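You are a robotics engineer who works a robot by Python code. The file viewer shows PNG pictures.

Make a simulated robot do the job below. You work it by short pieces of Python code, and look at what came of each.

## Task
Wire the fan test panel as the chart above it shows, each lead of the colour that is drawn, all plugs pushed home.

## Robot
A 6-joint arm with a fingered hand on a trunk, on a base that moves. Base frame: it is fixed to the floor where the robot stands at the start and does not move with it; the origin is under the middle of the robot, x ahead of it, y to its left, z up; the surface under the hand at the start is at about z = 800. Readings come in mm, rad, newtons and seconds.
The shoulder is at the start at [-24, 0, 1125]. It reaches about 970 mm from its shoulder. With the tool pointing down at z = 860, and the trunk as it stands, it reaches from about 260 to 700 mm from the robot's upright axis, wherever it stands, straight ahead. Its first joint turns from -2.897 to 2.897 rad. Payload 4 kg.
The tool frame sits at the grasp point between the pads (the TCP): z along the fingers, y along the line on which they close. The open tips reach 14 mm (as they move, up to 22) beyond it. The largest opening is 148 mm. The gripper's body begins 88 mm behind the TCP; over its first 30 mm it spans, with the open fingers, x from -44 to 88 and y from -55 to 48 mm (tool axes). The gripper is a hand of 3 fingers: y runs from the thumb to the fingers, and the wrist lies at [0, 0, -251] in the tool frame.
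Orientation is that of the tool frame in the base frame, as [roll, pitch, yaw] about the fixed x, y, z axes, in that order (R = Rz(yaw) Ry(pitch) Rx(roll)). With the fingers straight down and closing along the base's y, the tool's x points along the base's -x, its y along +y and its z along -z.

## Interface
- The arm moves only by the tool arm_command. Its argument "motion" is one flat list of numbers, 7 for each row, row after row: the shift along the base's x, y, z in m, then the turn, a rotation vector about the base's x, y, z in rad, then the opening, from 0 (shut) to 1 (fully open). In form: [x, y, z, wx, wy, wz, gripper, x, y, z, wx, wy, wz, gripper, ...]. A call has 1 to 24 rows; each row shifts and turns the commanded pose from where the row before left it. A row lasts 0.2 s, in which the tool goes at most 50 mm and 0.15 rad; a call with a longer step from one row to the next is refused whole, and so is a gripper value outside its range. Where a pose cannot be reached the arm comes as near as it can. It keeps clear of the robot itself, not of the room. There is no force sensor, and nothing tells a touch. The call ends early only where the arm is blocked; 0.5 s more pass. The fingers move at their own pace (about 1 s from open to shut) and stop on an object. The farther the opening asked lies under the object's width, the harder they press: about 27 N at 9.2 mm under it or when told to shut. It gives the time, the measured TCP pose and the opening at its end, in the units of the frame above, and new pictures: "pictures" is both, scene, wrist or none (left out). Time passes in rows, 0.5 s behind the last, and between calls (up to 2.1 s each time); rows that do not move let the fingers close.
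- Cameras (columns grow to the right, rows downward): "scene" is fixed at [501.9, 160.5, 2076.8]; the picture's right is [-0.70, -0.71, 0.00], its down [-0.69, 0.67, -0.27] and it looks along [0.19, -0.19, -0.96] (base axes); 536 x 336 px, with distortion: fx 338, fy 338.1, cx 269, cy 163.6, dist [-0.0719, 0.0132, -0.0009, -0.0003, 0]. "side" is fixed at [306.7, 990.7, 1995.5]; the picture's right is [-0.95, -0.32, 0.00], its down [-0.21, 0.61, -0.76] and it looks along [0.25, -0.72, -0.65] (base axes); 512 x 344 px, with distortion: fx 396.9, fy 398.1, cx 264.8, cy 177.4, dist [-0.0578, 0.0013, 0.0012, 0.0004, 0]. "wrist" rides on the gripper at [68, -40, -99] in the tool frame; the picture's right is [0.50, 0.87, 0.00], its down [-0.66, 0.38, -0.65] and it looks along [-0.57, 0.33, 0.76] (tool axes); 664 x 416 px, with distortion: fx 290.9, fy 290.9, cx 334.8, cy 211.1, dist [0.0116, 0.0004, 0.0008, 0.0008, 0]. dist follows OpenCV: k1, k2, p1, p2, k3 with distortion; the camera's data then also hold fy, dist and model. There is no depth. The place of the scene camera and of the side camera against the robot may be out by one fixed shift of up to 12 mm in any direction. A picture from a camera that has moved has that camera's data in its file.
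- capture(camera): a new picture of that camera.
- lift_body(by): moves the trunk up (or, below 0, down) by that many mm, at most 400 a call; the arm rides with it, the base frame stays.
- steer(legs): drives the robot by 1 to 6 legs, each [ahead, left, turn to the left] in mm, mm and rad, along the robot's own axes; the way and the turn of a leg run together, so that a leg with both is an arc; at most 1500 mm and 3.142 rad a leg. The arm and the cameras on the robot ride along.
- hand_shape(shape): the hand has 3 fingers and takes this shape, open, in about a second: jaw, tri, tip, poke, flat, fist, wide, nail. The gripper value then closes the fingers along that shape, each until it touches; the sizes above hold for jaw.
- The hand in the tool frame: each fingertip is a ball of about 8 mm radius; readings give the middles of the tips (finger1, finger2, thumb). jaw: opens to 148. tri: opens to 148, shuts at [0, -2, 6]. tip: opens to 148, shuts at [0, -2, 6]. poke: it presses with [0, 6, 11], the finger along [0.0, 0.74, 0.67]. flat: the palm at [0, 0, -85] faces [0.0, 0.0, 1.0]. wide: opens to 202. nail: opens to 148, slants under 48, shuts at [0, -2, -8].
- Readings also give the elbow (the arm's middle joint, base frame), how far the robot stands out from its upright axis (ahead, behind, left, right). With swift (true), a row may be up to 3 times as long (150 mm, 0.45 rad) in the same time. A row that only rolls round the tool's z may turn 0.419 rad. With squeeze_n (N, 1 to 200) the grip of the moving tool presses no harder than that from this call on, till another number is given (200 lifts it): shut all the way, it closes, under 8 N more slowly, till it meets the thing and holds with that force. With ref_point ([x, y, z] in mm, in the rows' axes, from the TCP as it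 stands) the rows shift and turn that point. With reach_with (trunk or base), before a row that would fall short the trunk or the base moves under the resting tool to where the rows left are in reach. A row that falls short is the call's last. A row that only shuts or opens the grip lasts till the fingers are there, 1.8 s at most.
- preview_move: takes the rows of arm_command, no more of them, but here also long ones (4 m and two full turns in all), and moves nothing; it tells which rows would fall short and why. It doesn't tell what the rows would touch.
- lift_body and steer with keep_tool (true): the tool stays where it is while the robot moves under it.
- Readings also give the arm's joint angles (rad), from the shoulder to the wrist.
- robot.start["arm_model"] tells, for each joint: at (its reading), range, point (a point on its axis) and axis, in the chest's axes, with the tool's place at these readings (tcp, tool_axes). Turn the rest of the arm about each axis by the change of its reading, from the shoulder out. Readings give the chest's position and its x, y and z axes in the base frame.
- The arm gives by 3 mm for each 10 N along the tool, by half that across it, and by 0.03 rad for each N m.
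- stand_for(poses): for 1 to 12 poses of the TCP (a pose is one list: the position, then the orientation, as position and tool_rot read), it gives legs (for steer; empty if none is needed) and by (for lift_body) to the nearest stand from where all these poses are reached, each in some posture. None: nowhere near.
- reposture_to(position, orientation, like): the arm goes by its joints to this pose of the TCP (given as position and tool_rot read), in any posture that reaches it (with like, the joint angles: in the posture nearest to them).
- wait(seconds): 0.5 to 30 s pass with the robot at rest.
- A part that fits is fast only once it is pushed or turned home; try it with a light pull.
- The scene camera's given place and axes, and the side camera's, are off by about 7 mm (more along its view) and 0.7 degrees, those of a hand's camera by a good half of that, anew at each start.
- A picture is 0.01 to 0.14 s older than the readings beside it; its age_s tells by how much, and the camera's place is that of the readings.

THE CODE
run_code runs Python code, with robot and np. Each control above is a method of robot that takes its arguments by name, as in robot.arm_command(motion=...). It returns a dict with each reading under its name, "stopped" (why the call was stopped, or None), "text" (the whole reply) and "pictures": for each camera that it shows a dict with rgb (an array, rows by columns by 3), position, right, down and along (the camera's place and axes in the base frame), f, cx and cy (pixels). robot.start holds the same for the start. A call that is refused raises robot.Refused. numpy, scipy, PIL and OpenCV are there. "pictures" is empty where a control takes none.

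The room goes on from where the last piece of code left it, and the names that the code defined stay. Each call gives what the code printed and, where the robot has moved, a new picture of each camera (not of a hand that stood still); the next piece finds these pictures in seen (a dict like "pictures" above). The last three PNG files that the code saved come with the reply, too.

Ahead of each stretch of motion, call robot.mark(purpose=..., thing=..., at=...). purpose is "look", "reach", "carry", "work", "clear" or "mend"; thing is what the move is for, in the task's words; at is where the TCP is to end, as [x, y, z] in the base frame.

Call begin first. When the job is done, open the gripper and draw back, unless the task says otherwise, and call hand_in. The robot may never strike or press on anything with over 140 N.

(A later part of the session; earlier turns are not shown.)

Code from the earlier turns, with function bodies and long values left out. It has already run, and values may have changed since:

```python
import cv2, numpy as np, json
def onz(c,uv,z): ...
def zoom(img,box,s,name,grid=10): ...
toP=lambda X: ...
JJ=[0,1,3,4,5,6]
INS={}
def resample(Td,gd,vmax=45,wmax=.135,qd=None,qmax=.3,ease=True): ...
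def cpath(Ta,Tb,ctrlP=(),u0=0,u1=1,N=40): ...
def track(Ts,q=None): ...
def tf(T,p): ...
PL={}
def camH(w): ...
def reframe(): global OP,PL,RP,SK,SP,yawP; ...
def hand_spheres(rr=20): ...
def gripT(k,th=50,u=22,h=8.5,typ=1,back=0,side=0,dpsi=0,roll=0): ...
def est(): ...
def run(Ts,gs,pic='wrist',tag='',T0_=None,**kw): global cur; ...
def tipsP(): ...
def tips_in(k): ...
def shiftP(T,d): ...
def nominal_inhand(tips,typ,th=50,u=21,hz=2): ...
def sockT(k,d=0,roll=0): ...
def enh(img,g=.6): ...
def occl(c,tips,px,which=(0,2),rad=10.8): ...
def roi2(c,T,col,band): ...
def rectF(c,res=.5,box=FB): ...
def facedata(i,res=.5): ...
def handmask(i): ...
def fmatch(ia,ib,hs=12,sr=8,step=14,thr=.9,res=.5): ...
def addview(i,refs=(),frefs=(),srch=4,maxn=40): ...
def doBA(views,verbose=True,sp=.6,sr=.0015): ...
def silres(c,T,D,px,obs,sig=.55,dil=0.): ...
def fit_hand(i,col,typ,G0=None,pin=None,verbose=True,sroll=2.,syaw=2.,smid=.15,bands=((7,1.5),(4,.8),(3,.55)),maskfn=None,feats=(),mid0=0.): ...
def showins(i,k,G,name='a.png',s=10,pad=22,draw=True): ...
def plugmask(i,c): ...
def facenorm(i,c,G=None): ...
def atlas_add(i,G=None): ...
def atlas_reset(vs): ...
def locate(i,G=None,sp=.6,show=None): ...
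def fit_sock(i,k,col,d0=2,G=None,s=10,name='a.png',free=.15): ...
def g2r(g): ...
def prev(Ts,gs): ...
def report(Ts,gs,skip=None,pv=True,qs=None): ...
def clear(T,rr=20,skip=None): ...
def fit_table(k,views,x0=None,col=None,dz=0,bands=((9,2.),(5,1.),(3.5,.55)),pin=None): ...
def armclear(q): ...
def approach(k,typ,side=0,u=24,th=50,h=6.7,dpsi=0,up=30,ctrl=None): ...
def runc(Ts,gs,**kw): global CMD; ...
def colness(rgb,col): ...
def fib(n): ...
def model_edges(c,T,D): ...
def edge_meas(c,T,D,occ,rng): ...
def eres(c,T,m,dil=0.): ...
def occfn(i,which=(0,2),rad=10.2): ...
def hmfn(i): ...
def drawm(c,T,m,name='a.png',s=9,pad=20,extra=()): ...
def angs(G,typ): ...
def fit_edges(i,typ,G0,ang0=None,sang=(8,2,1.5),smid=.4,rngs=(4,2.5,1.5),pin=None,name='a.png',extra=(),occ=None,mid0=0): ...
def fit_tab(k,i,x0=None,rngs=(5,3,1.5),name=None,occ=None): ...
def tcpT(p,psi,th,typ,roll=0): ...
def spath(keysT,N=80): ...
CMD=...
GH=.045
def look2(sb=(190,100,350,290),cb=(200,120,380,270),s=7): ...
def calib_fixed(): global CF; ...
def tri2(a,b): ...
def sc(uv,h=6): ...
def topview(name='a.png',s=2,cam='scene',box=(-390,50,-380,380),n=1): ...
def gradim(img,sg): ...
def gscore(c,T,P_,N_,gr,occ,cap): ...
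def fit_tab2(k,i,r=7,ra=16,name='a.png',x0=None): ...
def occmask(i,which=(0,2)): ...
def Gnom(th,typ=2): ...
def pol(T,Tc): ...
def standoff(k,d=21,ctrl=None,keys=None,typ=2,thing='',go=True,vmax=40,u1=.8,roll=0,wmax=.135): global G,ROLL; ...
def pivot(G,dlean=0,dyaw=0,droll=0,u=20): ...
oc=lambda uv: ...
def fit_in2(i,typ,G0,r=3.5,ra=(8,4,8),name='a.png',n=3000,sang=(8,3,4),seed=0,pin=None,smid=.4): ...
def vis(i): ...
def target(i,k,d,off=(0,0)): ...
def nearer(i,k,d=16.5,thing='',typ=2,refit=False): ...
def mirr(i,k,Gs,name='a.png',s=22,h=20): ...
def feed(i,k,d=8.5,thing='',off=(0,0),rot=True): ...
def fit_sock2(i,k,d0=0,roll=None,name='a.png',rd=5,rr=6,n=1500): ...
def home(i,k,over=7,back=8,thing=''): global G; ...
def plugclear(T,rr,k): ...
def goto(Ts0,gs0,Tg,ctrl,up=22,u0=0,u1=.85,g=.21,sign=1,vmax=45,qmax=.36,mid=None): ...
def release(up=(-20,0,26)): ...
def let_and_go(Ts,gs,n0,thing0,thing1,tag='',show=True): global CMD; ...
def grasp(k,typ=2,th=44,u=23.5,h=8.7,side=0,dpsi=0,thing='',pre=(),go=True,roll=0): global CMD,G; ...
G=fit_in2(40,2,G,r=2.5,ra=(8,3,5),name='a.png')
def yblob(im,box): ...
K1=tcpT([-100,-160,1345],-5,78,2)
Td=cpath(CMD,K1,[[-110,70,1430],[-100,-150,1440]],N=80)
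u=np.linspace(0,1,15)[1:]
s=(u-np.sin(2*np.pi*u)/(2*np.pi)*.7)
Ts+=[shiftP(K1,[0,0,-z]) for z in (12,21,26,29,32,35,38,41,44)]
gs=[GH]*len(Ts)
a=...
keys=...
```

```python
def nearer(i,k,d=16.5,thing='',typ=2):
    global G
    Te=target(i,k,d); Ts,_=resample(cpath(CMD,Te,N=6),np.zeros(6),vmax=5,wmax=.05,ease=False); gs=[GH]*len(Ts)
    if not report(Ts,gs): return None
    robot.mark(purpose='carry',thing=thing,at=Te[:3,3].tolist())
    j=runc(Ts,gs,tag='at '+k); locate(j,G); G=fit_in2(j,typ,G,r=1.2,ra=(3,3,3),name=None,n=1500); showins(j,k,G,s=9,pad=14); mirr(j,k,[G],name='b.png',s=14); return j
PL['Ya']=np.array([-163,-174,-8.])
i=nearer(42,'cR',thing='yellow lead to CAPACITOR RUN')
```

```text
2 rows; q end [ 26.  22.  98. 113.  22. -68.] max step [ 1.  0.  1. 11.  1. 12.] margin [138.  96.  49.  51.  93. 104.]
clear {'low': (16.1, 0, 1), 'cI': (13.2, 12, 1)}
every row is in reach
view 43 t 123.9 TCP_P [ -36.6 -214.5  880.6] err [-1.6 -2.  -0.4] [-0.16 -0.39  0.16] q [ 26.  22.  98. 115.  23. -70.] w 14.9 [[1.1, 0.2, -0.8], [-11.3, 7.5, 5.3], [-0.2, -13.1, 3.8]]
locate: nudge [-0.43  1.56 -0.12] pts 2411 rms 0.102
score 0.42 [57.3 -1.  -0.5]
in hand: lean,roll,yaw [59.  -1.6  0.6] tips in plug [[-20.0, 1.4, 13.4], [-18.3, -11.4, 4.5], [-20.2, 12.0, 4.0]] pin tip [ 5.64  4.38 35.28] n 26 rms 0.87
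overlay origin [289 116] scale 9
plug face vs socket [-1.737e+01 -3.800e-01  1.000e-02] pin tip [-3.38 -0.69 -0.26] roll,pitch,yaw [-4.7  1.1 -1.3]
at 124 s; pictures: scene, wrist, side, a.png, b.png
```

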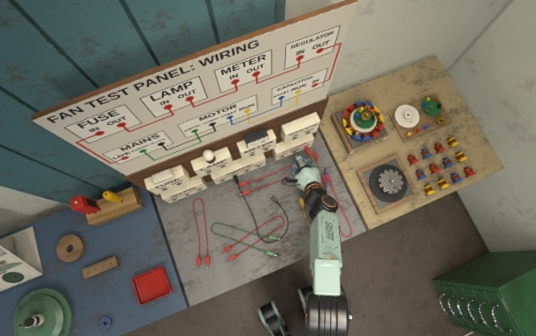

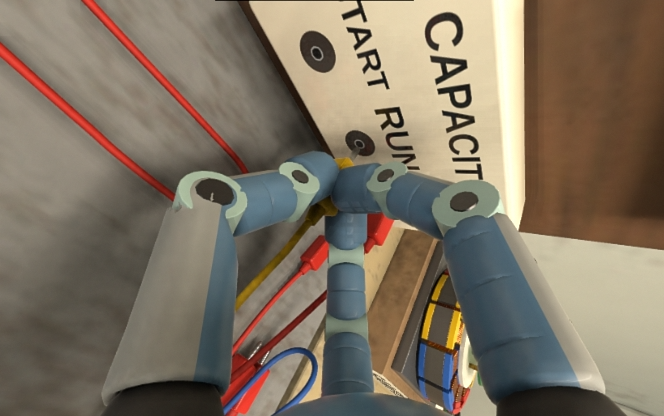

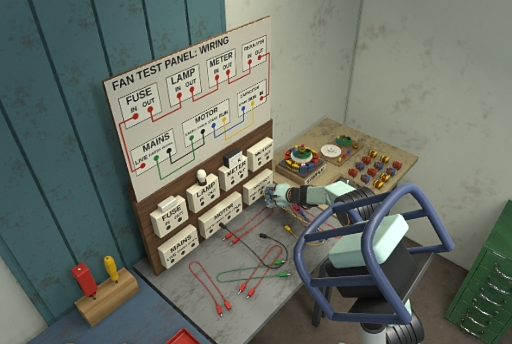

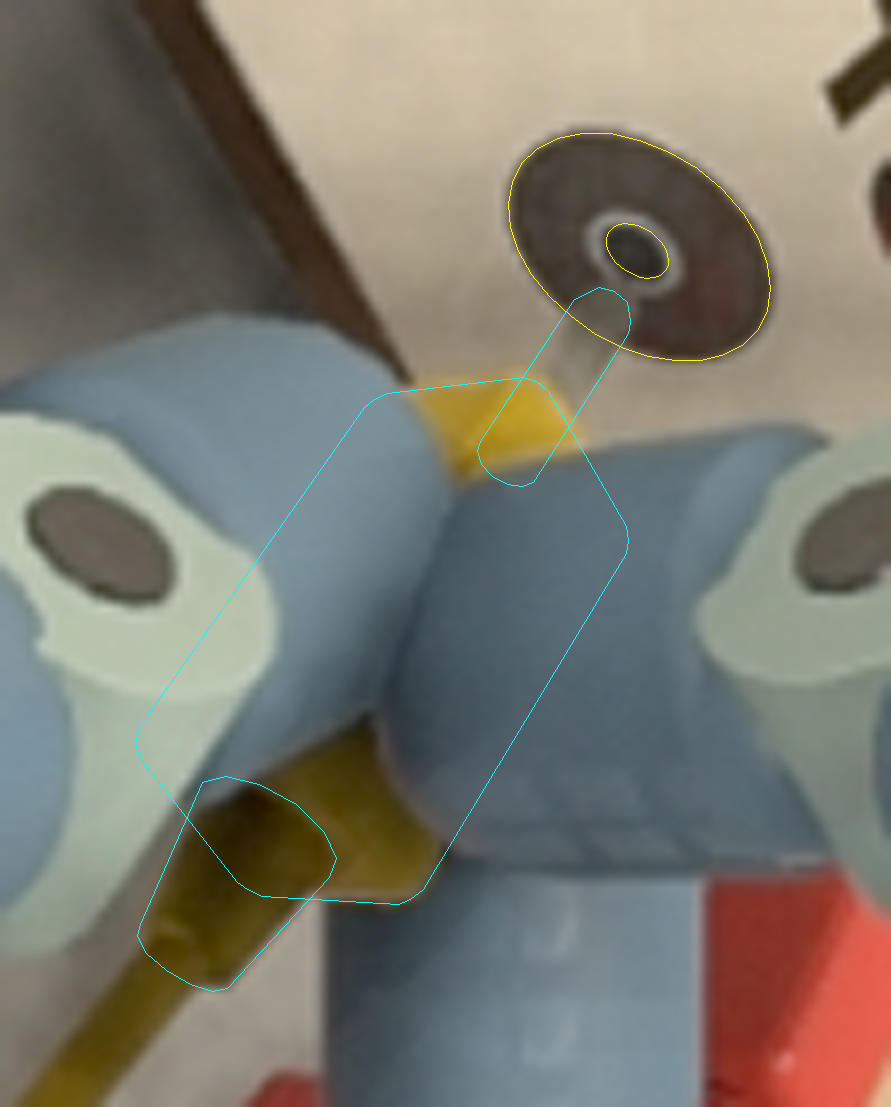

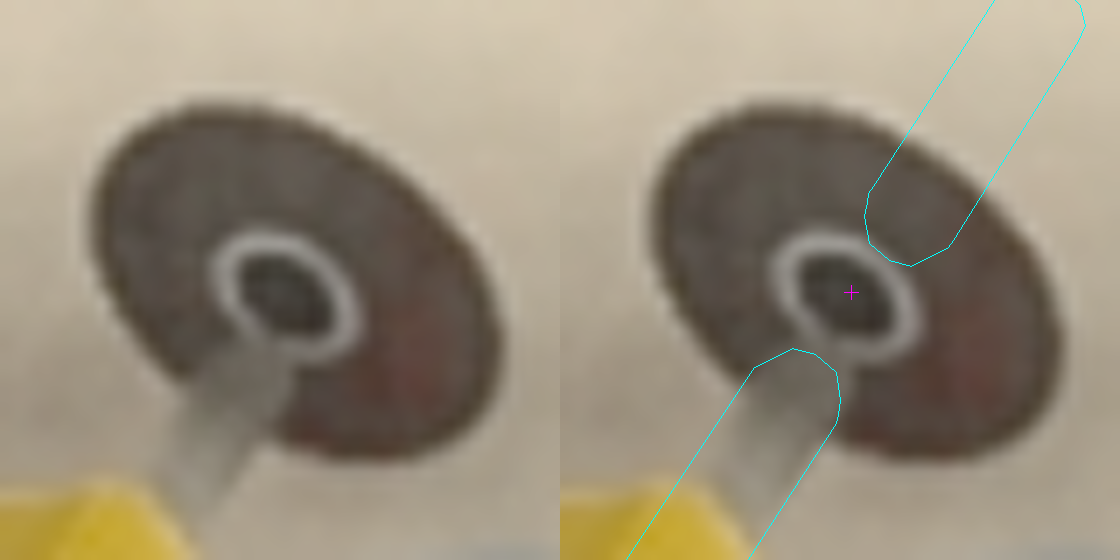

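```python
def feed(i,k,d=8.5,thing='',off=(0,0),rot=False):
    E=np.linalg.inv(sockT(k))@vis(i)@G; d0=-E[0,3]
    if rot: f=lambda d:target(i,k,d,off)
    else:
        tip=tf(E,[12.5,0,0]); f=lambda d:shiftP(CMD,[d0-d,off[0]-tip[1],off[1]-tip[2]])
    Ts=[f(min(d0,max(d0-1,16))),f(14.5),f(11.5),f(d)]; gs=[GH]*4
    if not report(Ts,gs): return None
    robot.mark(purpose='work',thing=thing,at=Ts[-1][:3,3].tolist())
    j=runc(Ts,gs,tag='in '+k); locate(j,G); showins(j,k,G,s=9,pad=14); return j
i=feed(43,'cR',thing='yellow lead into CAPACITOR RUN',off=(-.25,-.45))
```

```text
4 rows; q end [ 25.  23.  96. 112.  21. -67.] max step [0. 0. 1. 2. 1. 2.] margin [139.  95.  49.  51.  93. 104.]
clear {'low': (7.2, 0, 3), 'cI': (9.3, 12, 3)}
every row is in reach
view 44 t 125.2 TCP_P [ -29.2 -213.8  881.7] err [-3.2 -1.8  0.9] [-0.07 -0.44  0.19] q [ 25.  23.  97. 113.  22. -68.] w 14.4 [[1.1, 0.2, -0.8], [-11.3, 7.5, 5.3], [-0.9, -12.3, 3.5]]
locate: nudge [-0.25  1.08 -0.68] pts 2198 rms 0.108
overlay origin [289 126] scale 9
plug face vs socket [-9.82 -0.2   0.56] pin tip [ 4.18 -0.5   0.32] roll,pitch,yaw [-4.7  1.  -1.2]
at 125 s; pictures: scene, wrist, side, a.png
```

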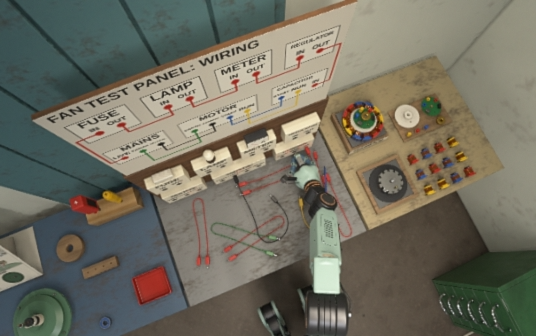

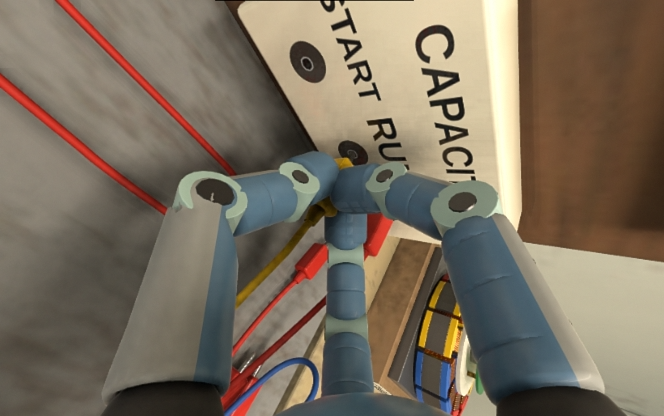

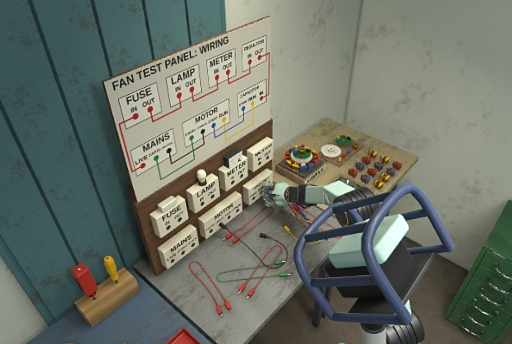

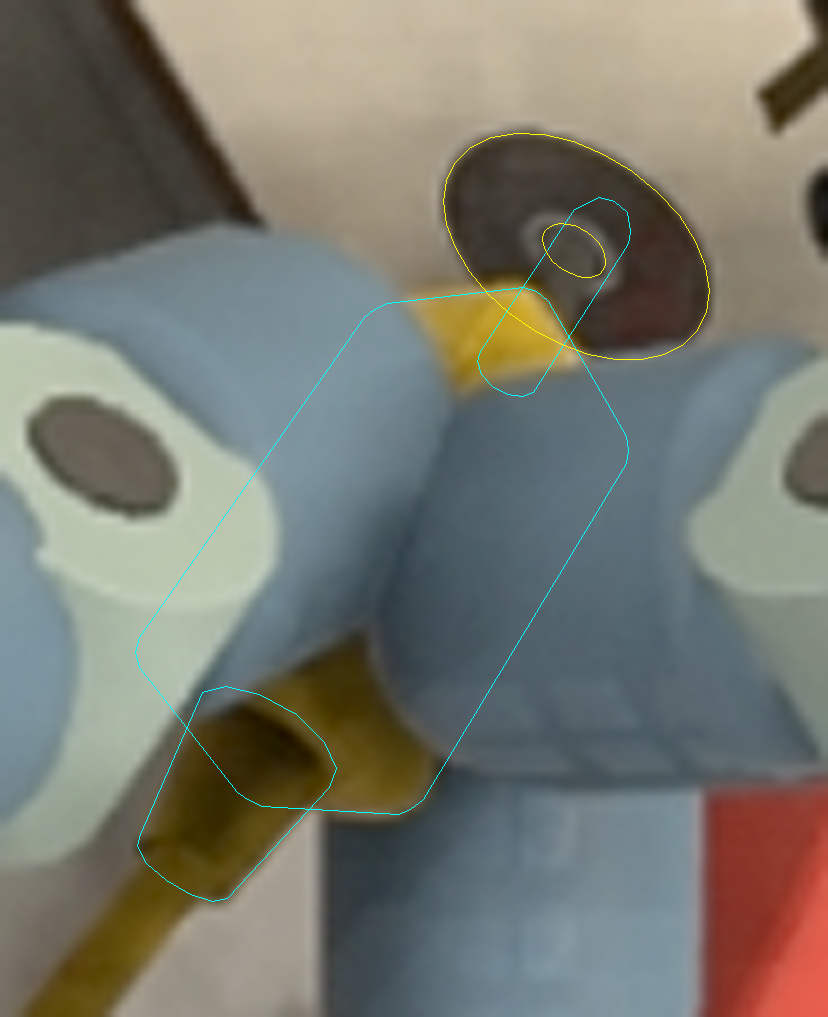

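```python
i=home(44,'cR',over=6,back=8.5,thing='push the yellow plug home in CAPACITOR RUN, light pull')
```

```text
7 rows; q end [ 25.  24.  94. 110.  21. -65.] max step [1. 1. 2. 2. 1. 3.] margin [139.  93.  52.  53.  94. 107.]
clear {'low': (-8.6, 0, 2), 'board': (27.4, 0, 2), 'cI': (2.4, 13, 2)}
every row is in reach
view 45 t 127.1 TCP_P [ -19.3 -213.8  881.3] err [-0.6 -1.7  0.5] [-0.07 -0.48  0.16] q [ 25.  24.  95. 112.  21. -67.] w 15.6 [[1.1, 0.2, -0.8], [-11.3, 5.6, 4.6], [0.4, -13.1, 3.7]]
locate: nudge [-0.53  1.29 -0.3 ] pts 2069 rms 0.108
by the hand [-0.2  0.1  0.5]
plug in cR gap 0.01 off 0.06 -0.04 roll 1.2 pitch -0.7 yaw 0.0 n 17 rms 0.84
overlay origin [282 126] scale 9
at 127 s; pictures: scene, wrist, side, a.png
```

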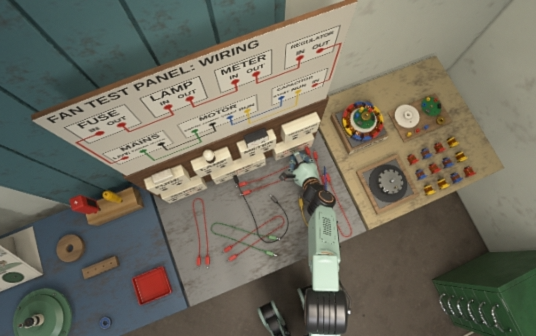

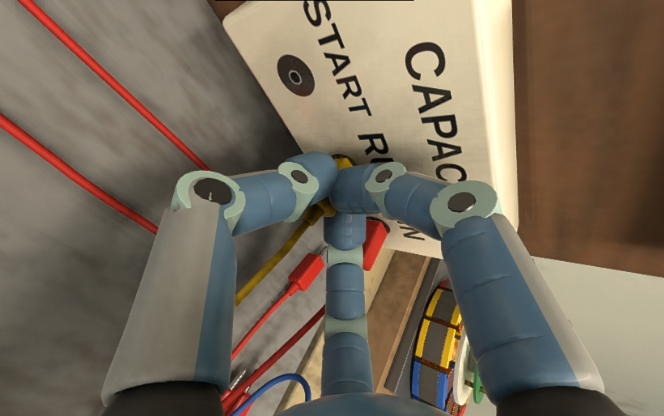

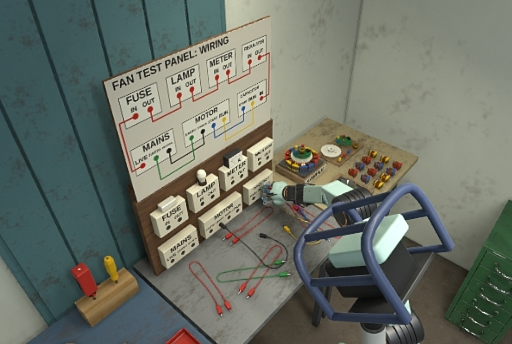

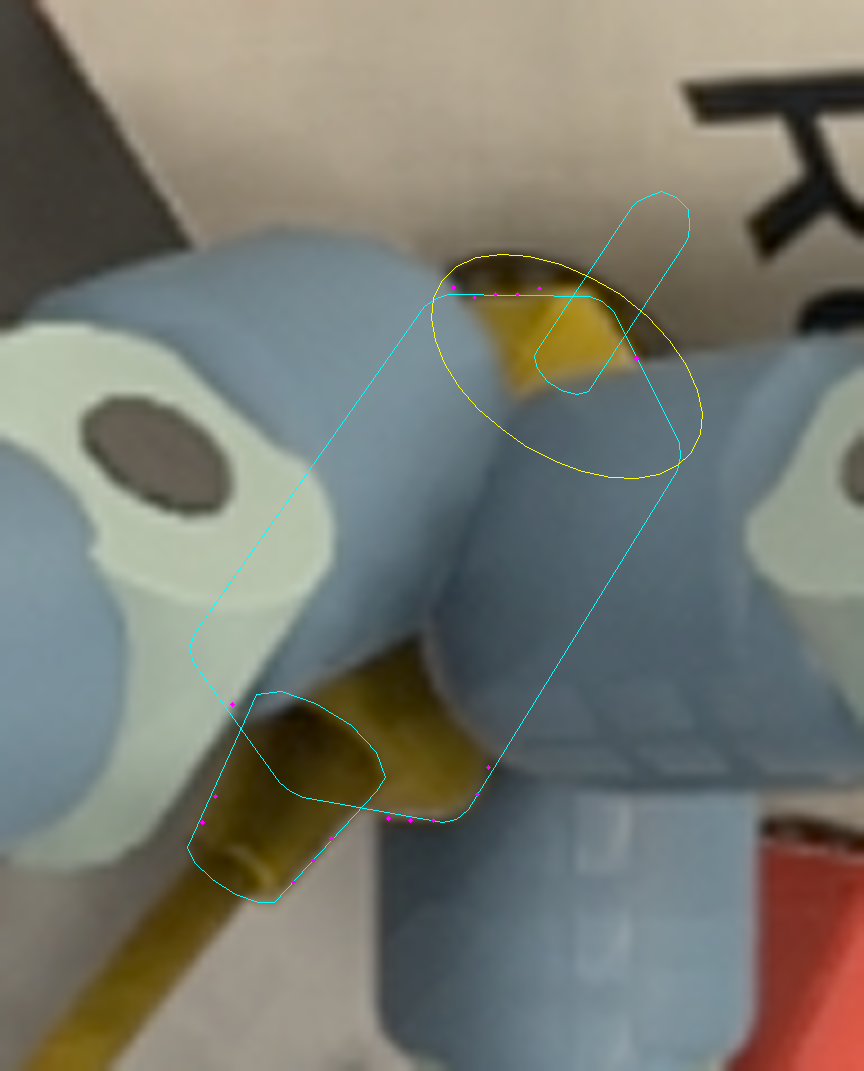

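```python
INS['cR']='Y'
PL['Ka']=np.array([-113,-76,20.]); locate(30); fit_tab2('Ka',30,r=6,ra=12,name=None)
Ts0,gs0=release(); gs0=[.14,.17,.19]
Tg=gripT('Ka',th=44,u=23.5,h=13,typ=2)
Ts,gs=goto(Ts0,gs0,Tg,[[-85,-200,925],[-135,-85,900]])
j,i=let_and_go(Ts,gs,3,'yellow plug in CAPACITOR RUN','black lead, plug for MAINS NEUTRAL','over Ka')
locate(j); fit_sock2(j,'cR',name='b.png'); locate(i); fit_tab2('Ka',i,r=5,ra=12); print(tips_in('Ka')); topview('c.png')
```

```text
locate: nudge [-0.07  0.73 -0.03] pts 1896 rms 0.107
score 0.62 [-111.   -81.1   24. ]
Ka [-110.4  -82.    25.2] n 60 rms 0.48
after letting go {'table': (6.6, 10, 8), 'low': (20.8, 0, 0), 'cI': (27.2, 10, 0), 'cR': (18.2, 10, 0)}
11 rows; q end [ 24.  17. 109.  79.  36. -52.] max step [1. 5. 4. 8. 4. 4.] margin [137.  94.  38.  53.  78. 106.]
clear {'table': (7.7, 10, 10), 'low': (-0.1, 0, 0), 'board': (35.9, 0, 0), 'cI': (7.1, 13, 0), 'cR': (-5.0, 10, 0)}
every row is in reach
view 46 t 128.6 TCP_P [ -44.5 -210.9  906.6] err [ 0.2 -1.2 -1.2] [-0.09 -0.45  0.12] q [ 26.  19.  99. 109.  22. -64.] w 27.3 [[17.1, 10.1, 5.0], [-19.6, 10.0, 6.4], [0.0, -21.4, 6.1]]
view 47 t 130.7 TCP_P [-131.   -90.3  827.4] err [-2.8  0.1  1.5] [ 0.36 -0.22  0.18] q [ 24.  17. 109.  79.  37. -52.] w 30.9 [[20.3, 12.2, 6.3], [-20.2, 12.7, 6.0], [0.0, -21.9, 5.0]]
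locate: nudge [-0.13  1.09  0.79] pts 2327 rms 0.098
plug in cR gap 0.29 off 0.16 -0.13 roll -7.2 pitch -0.9 yaw 0.3 n 31 rms 0.65
overlay origin [273 105] scale 9
locate: nudge [0.22 0.71 0.44] pts 1457 rms 0.105
score 0.36 [-113.1  -76.4   29.2]
Ka [-114.6  -75.3   33.4] n 29 rms 0.64
overlay origin [256  92] scale 7
[[ -0.4  -6.4  39.6]
 [-28.1 -23.3  15.4]
 [-23.1  16.4  16.4]]
at 131 s; pictures: scene, wrist, side, b.png, a.png, c.png
```

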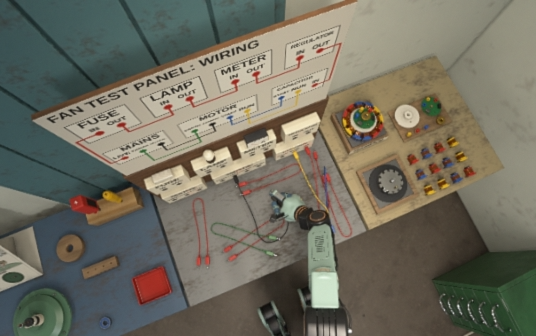

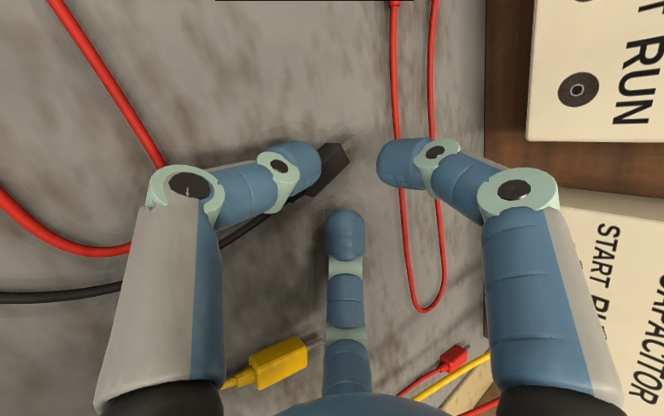

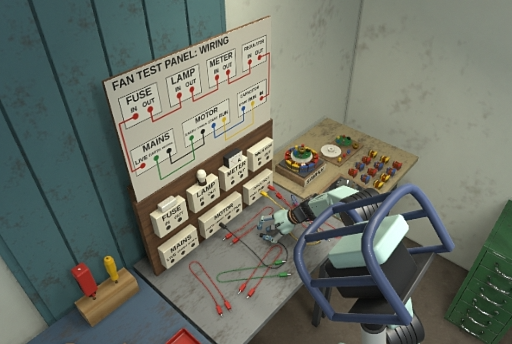

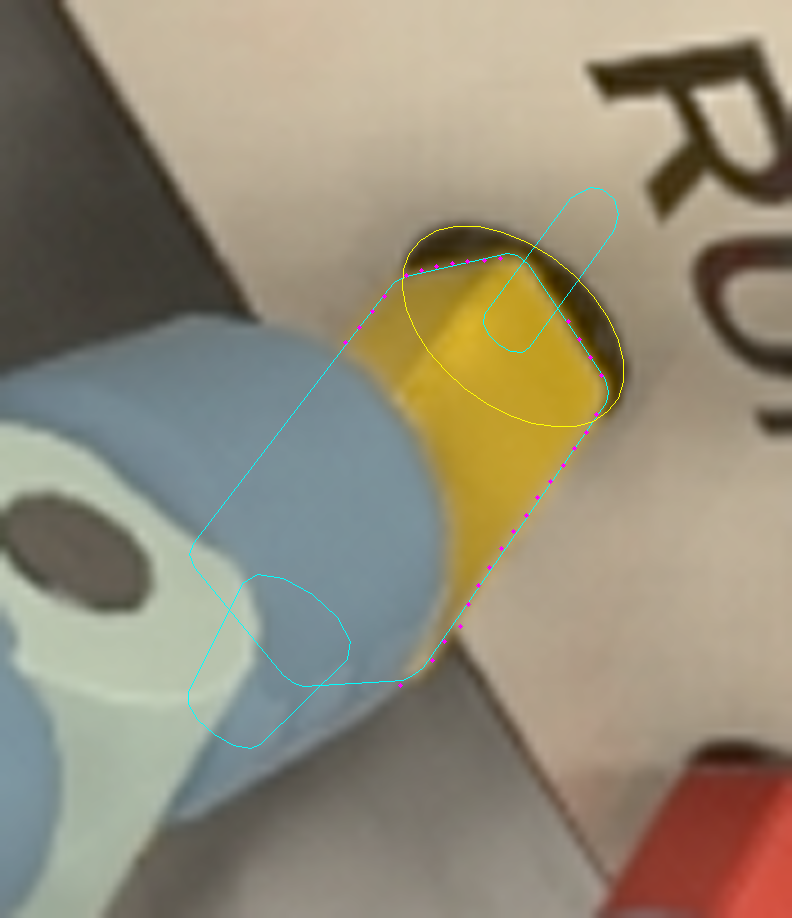

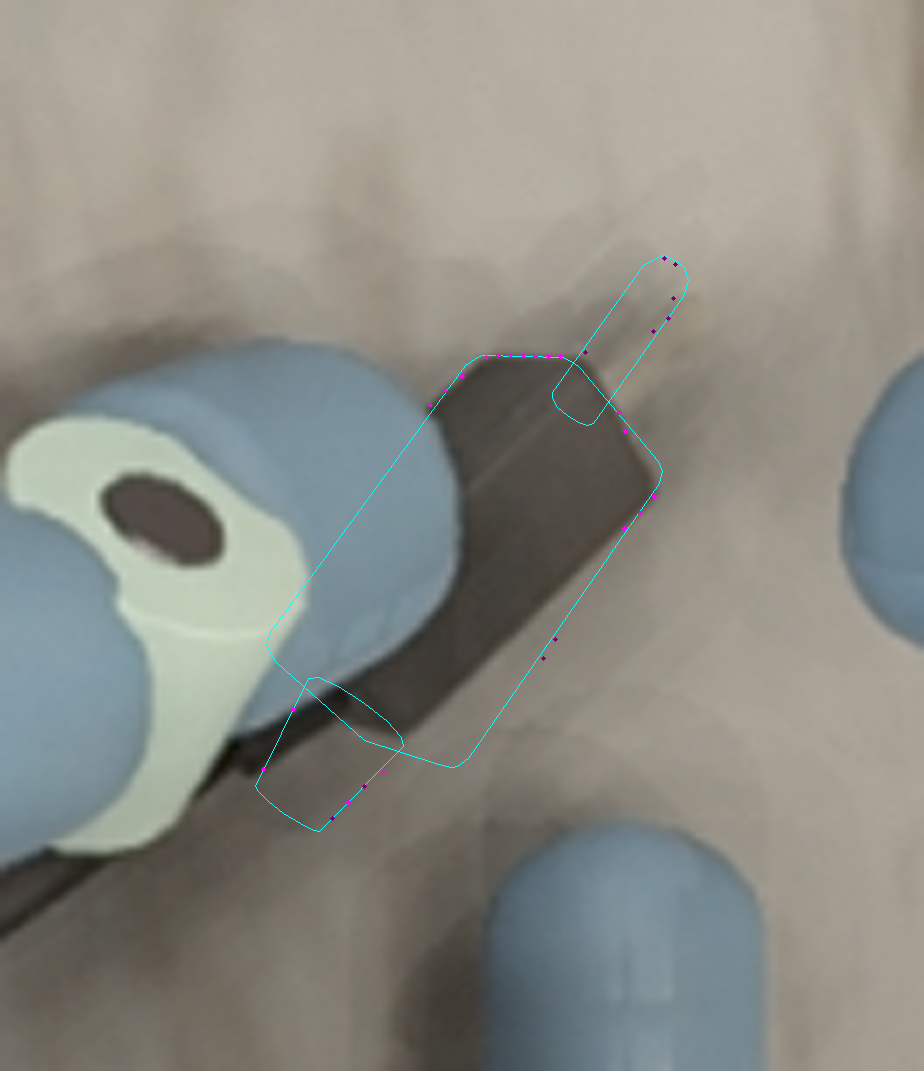

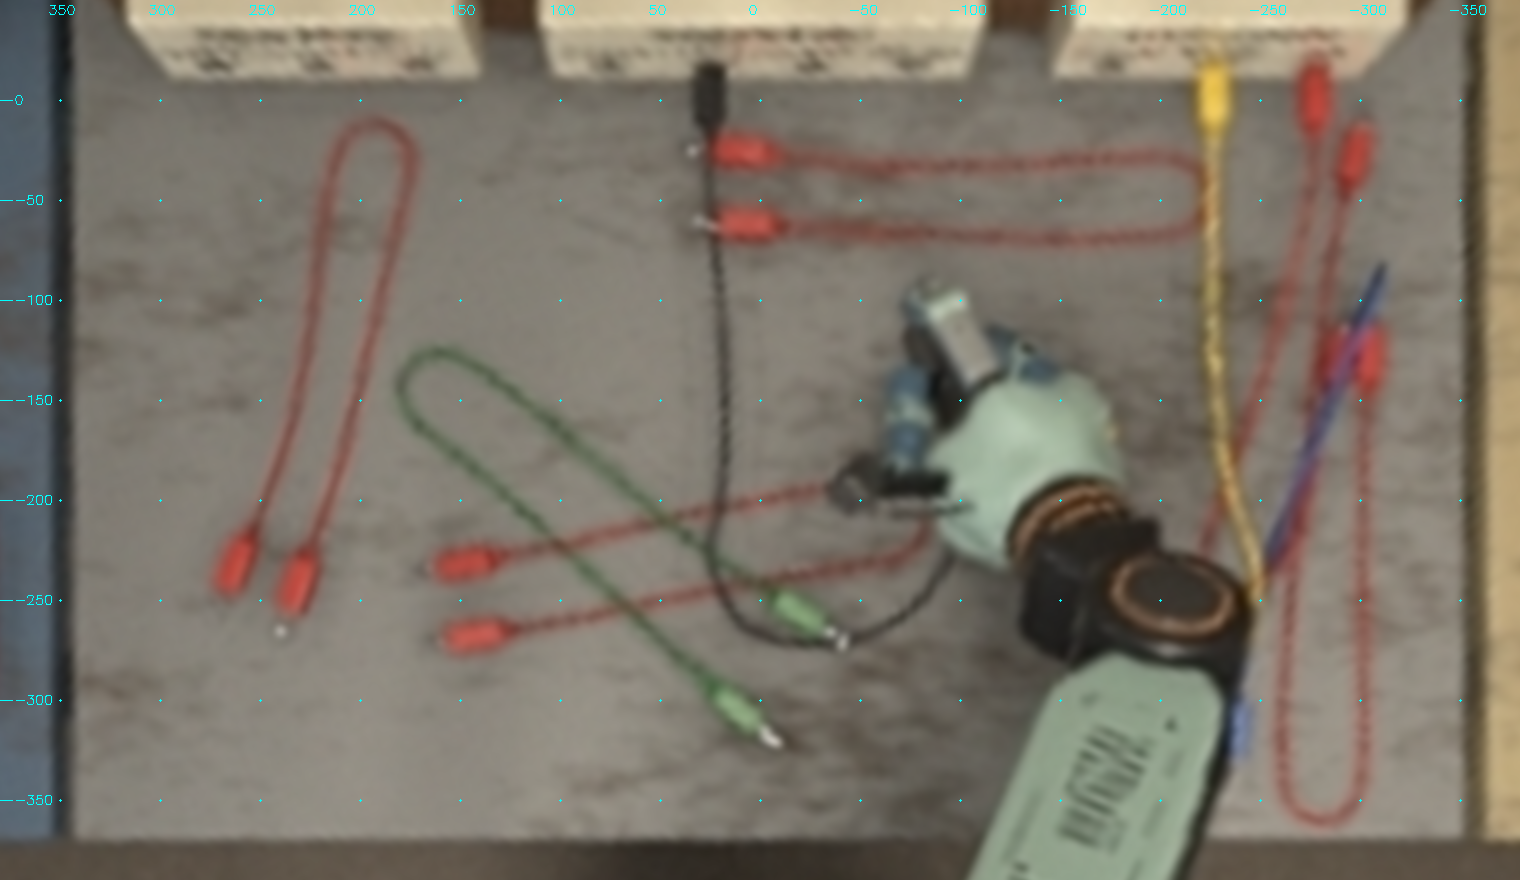

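```python
fit_tab2('Ka',47,r=4,ra=12,x0=[-114,-76,18]); print(tips_in('Ka'))
```

```text
score 0.53 [-114.1  -76.3   22. ]
Ka [-114.4  -76.3   21.1] n 46 rms 0.44
overlay origin [248  98] scale 7
[[  1.2  -5.4  39.6]
 [-22.3 -27.8  15.4]
 [-25.9  12.1  16.4]]
at 131 s; pictures: a.png
```

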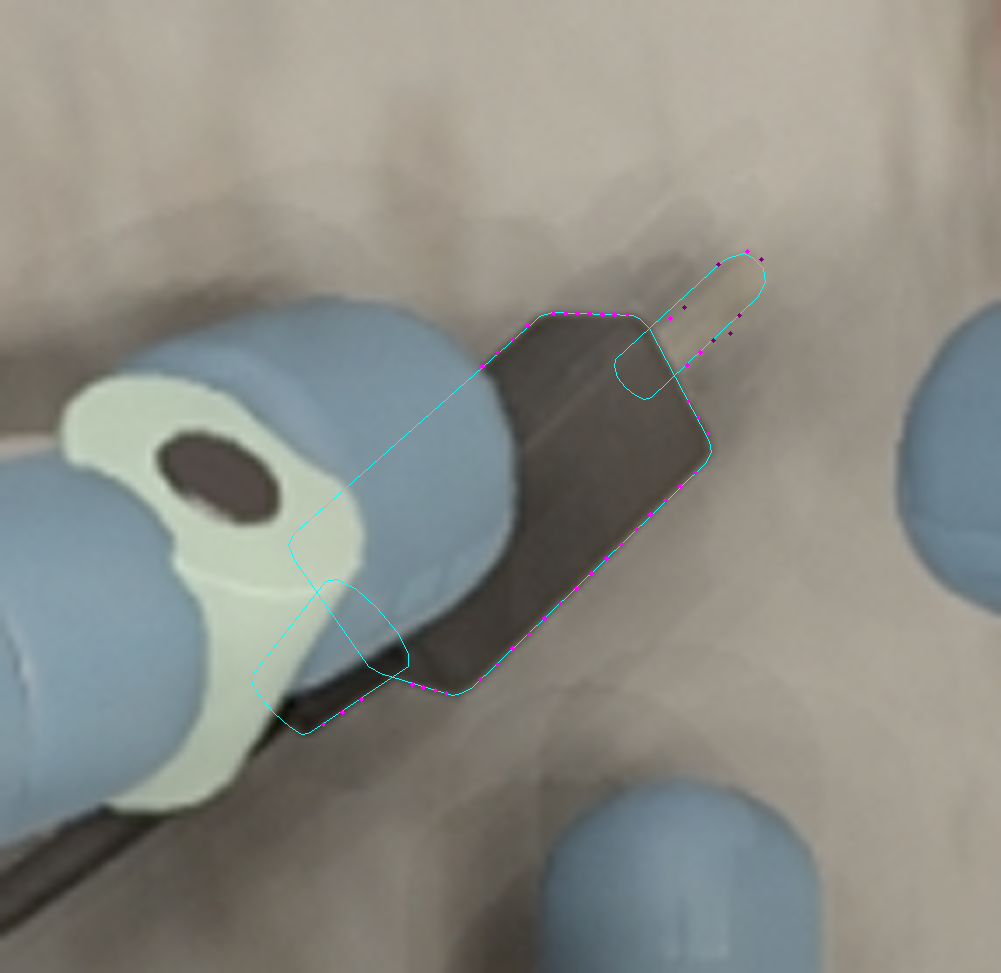

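```python
i=grasp('Ka',th=44,h=10,u=23.5,thing='black lead, plug for MAINS NEUTRAL',pre=[gripT('Ka',th=44,u=23.5,h=16,typ=2)])
```

```text
6 rows; q end [ 22.  16. 112.  85.  31. -54.] max step [2. 2. 2. 3. 5. 2.] margin [142.  99.  35.  79.  83. 118.]
clear {'table': (-0.1, 20, 3)}
every row is in reach
view 48 t 132.4 TCP_P [-131.1  -84.9  817.6] err [-0.8 -0.6  1.6] [ 0.23 -0.63  0.1 ] q [ 22.  16. 112.  86.  32. -55.] w 15.6 [[3.7, 2.6, -0.8], [-10.3, 9.0, 5.7], [-0.2, -10.7, 3.4]]
[[-16.   -2.4  21. ]
 [-17.9 -15.   10.1]
 [-20.2   7.1  10.9]]
score 0.43 [45.7  0.4 -3.6]
in hand: lean,roll,yaw [45.5  1.4 -3.1] tips in plug [[-17.3, 1.5, 15.1], [-19.6, -10.7, 3.8], [-20.8, 11.5, 5.2]] pin tip [13.34  8.32 32.08] n 24 rms 0.70
overlay origin [287 122] scale 9
at 132 s; pictures: scene, wrist, side, a.png
```

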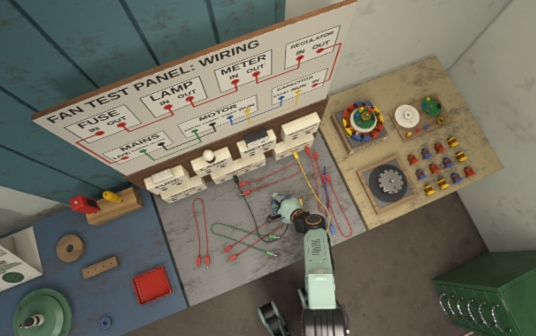

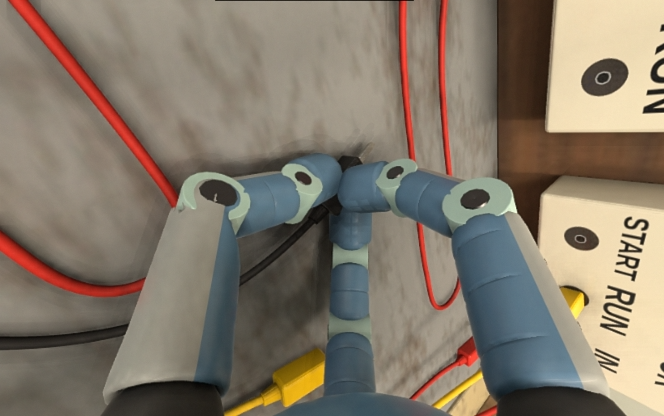

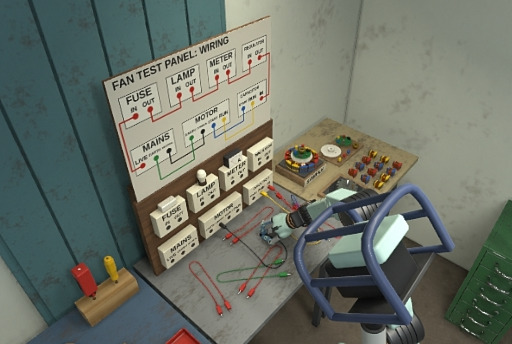

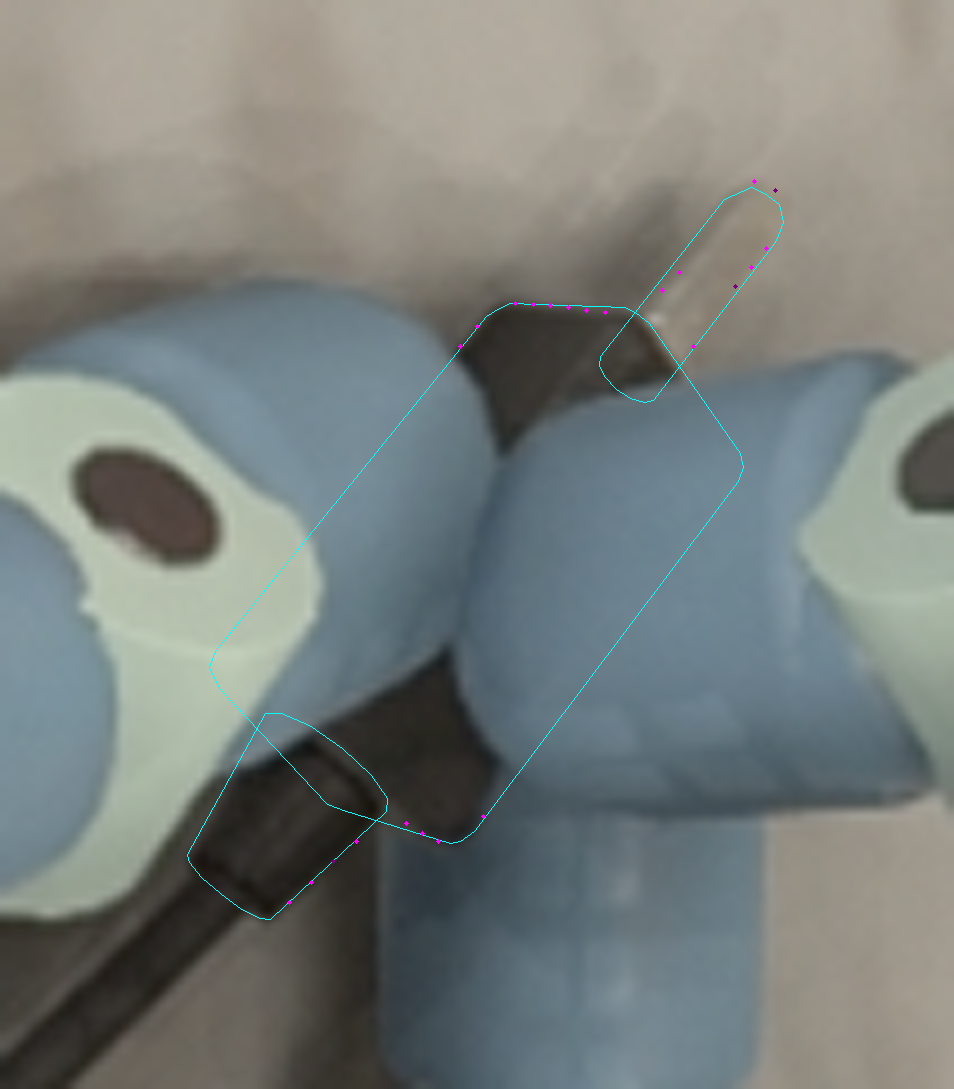

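```python
G=pivot(G,7,3)
keys=[shiftP(CMD,[0,0,50]),tcpT([-145,-15,1050],6,44,2),tcpT([-120,105,1020],0,46,2,-6),tcpT([-85,158,915],0,51,2,-12)]
i=standoff('neut',keys=keys,thing='black lead to MAINS NEUTRAL',roll=-18,vmax=42); topview('c.png')
```

```text
at home {'table': (55.8, 22), 'low': (1.5, 0), 'up': (58.9, 4), 'board': (37.5, 0), 'right': (522.1, 14), 'cI': (379.7, 14), 'mC': (97.6, 14), 'cR': (332.0, 14)} 37/-89/150
18 rows; q end [-25.  22.  96. -91.  37. 154.] max step [ 6.  7.  3. 15.  6. 17.] margin [138.  75.  36.  72.  77.  16.]
clear {'table': (24.2, 20, 0), 'low': (22.5, 0, 17)}
every row is in reach
view 49 t 136.5 TCP_P [-43.2 166.  878.3] err [-1.1 -1.5  0.1] [ 0.09 -0.22  0.4 ] q [-25.  22.  97. -92.  37. 155.] w 14.7 [[2.1, 0.9, -0.8], [-10.4, 6.8, 5.4], [0.1, -12.2, 4.0]]
score 0.49 [52.4  2.9 -3.3]
in hand: lean,roll,yaw [56.4 -0.3 -0.8] tips in plug [[-18.7, 0.8, 12.4], [-18.0, -10.6, 2.4], [-19.1, 11.1, 2.8]] pin tip [ 8.71  5.01 33.27] n 27 rms 0.75
overlay origin [285 125] scale 9
locate: nudge [ 0.3   0.66 -0.52] pts 2575 rms 0.104
overlay origin [283  95] scale 10
plug face vs socket [-24.37  -0.32  -0.56] pin tip [-10.44  -1.67  -1.02] roll,pitch,yaw [-15.7   1.9  -5.6]
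at 137 s; pictures: scene, wrist, side, b.png, a.png, c.png
```

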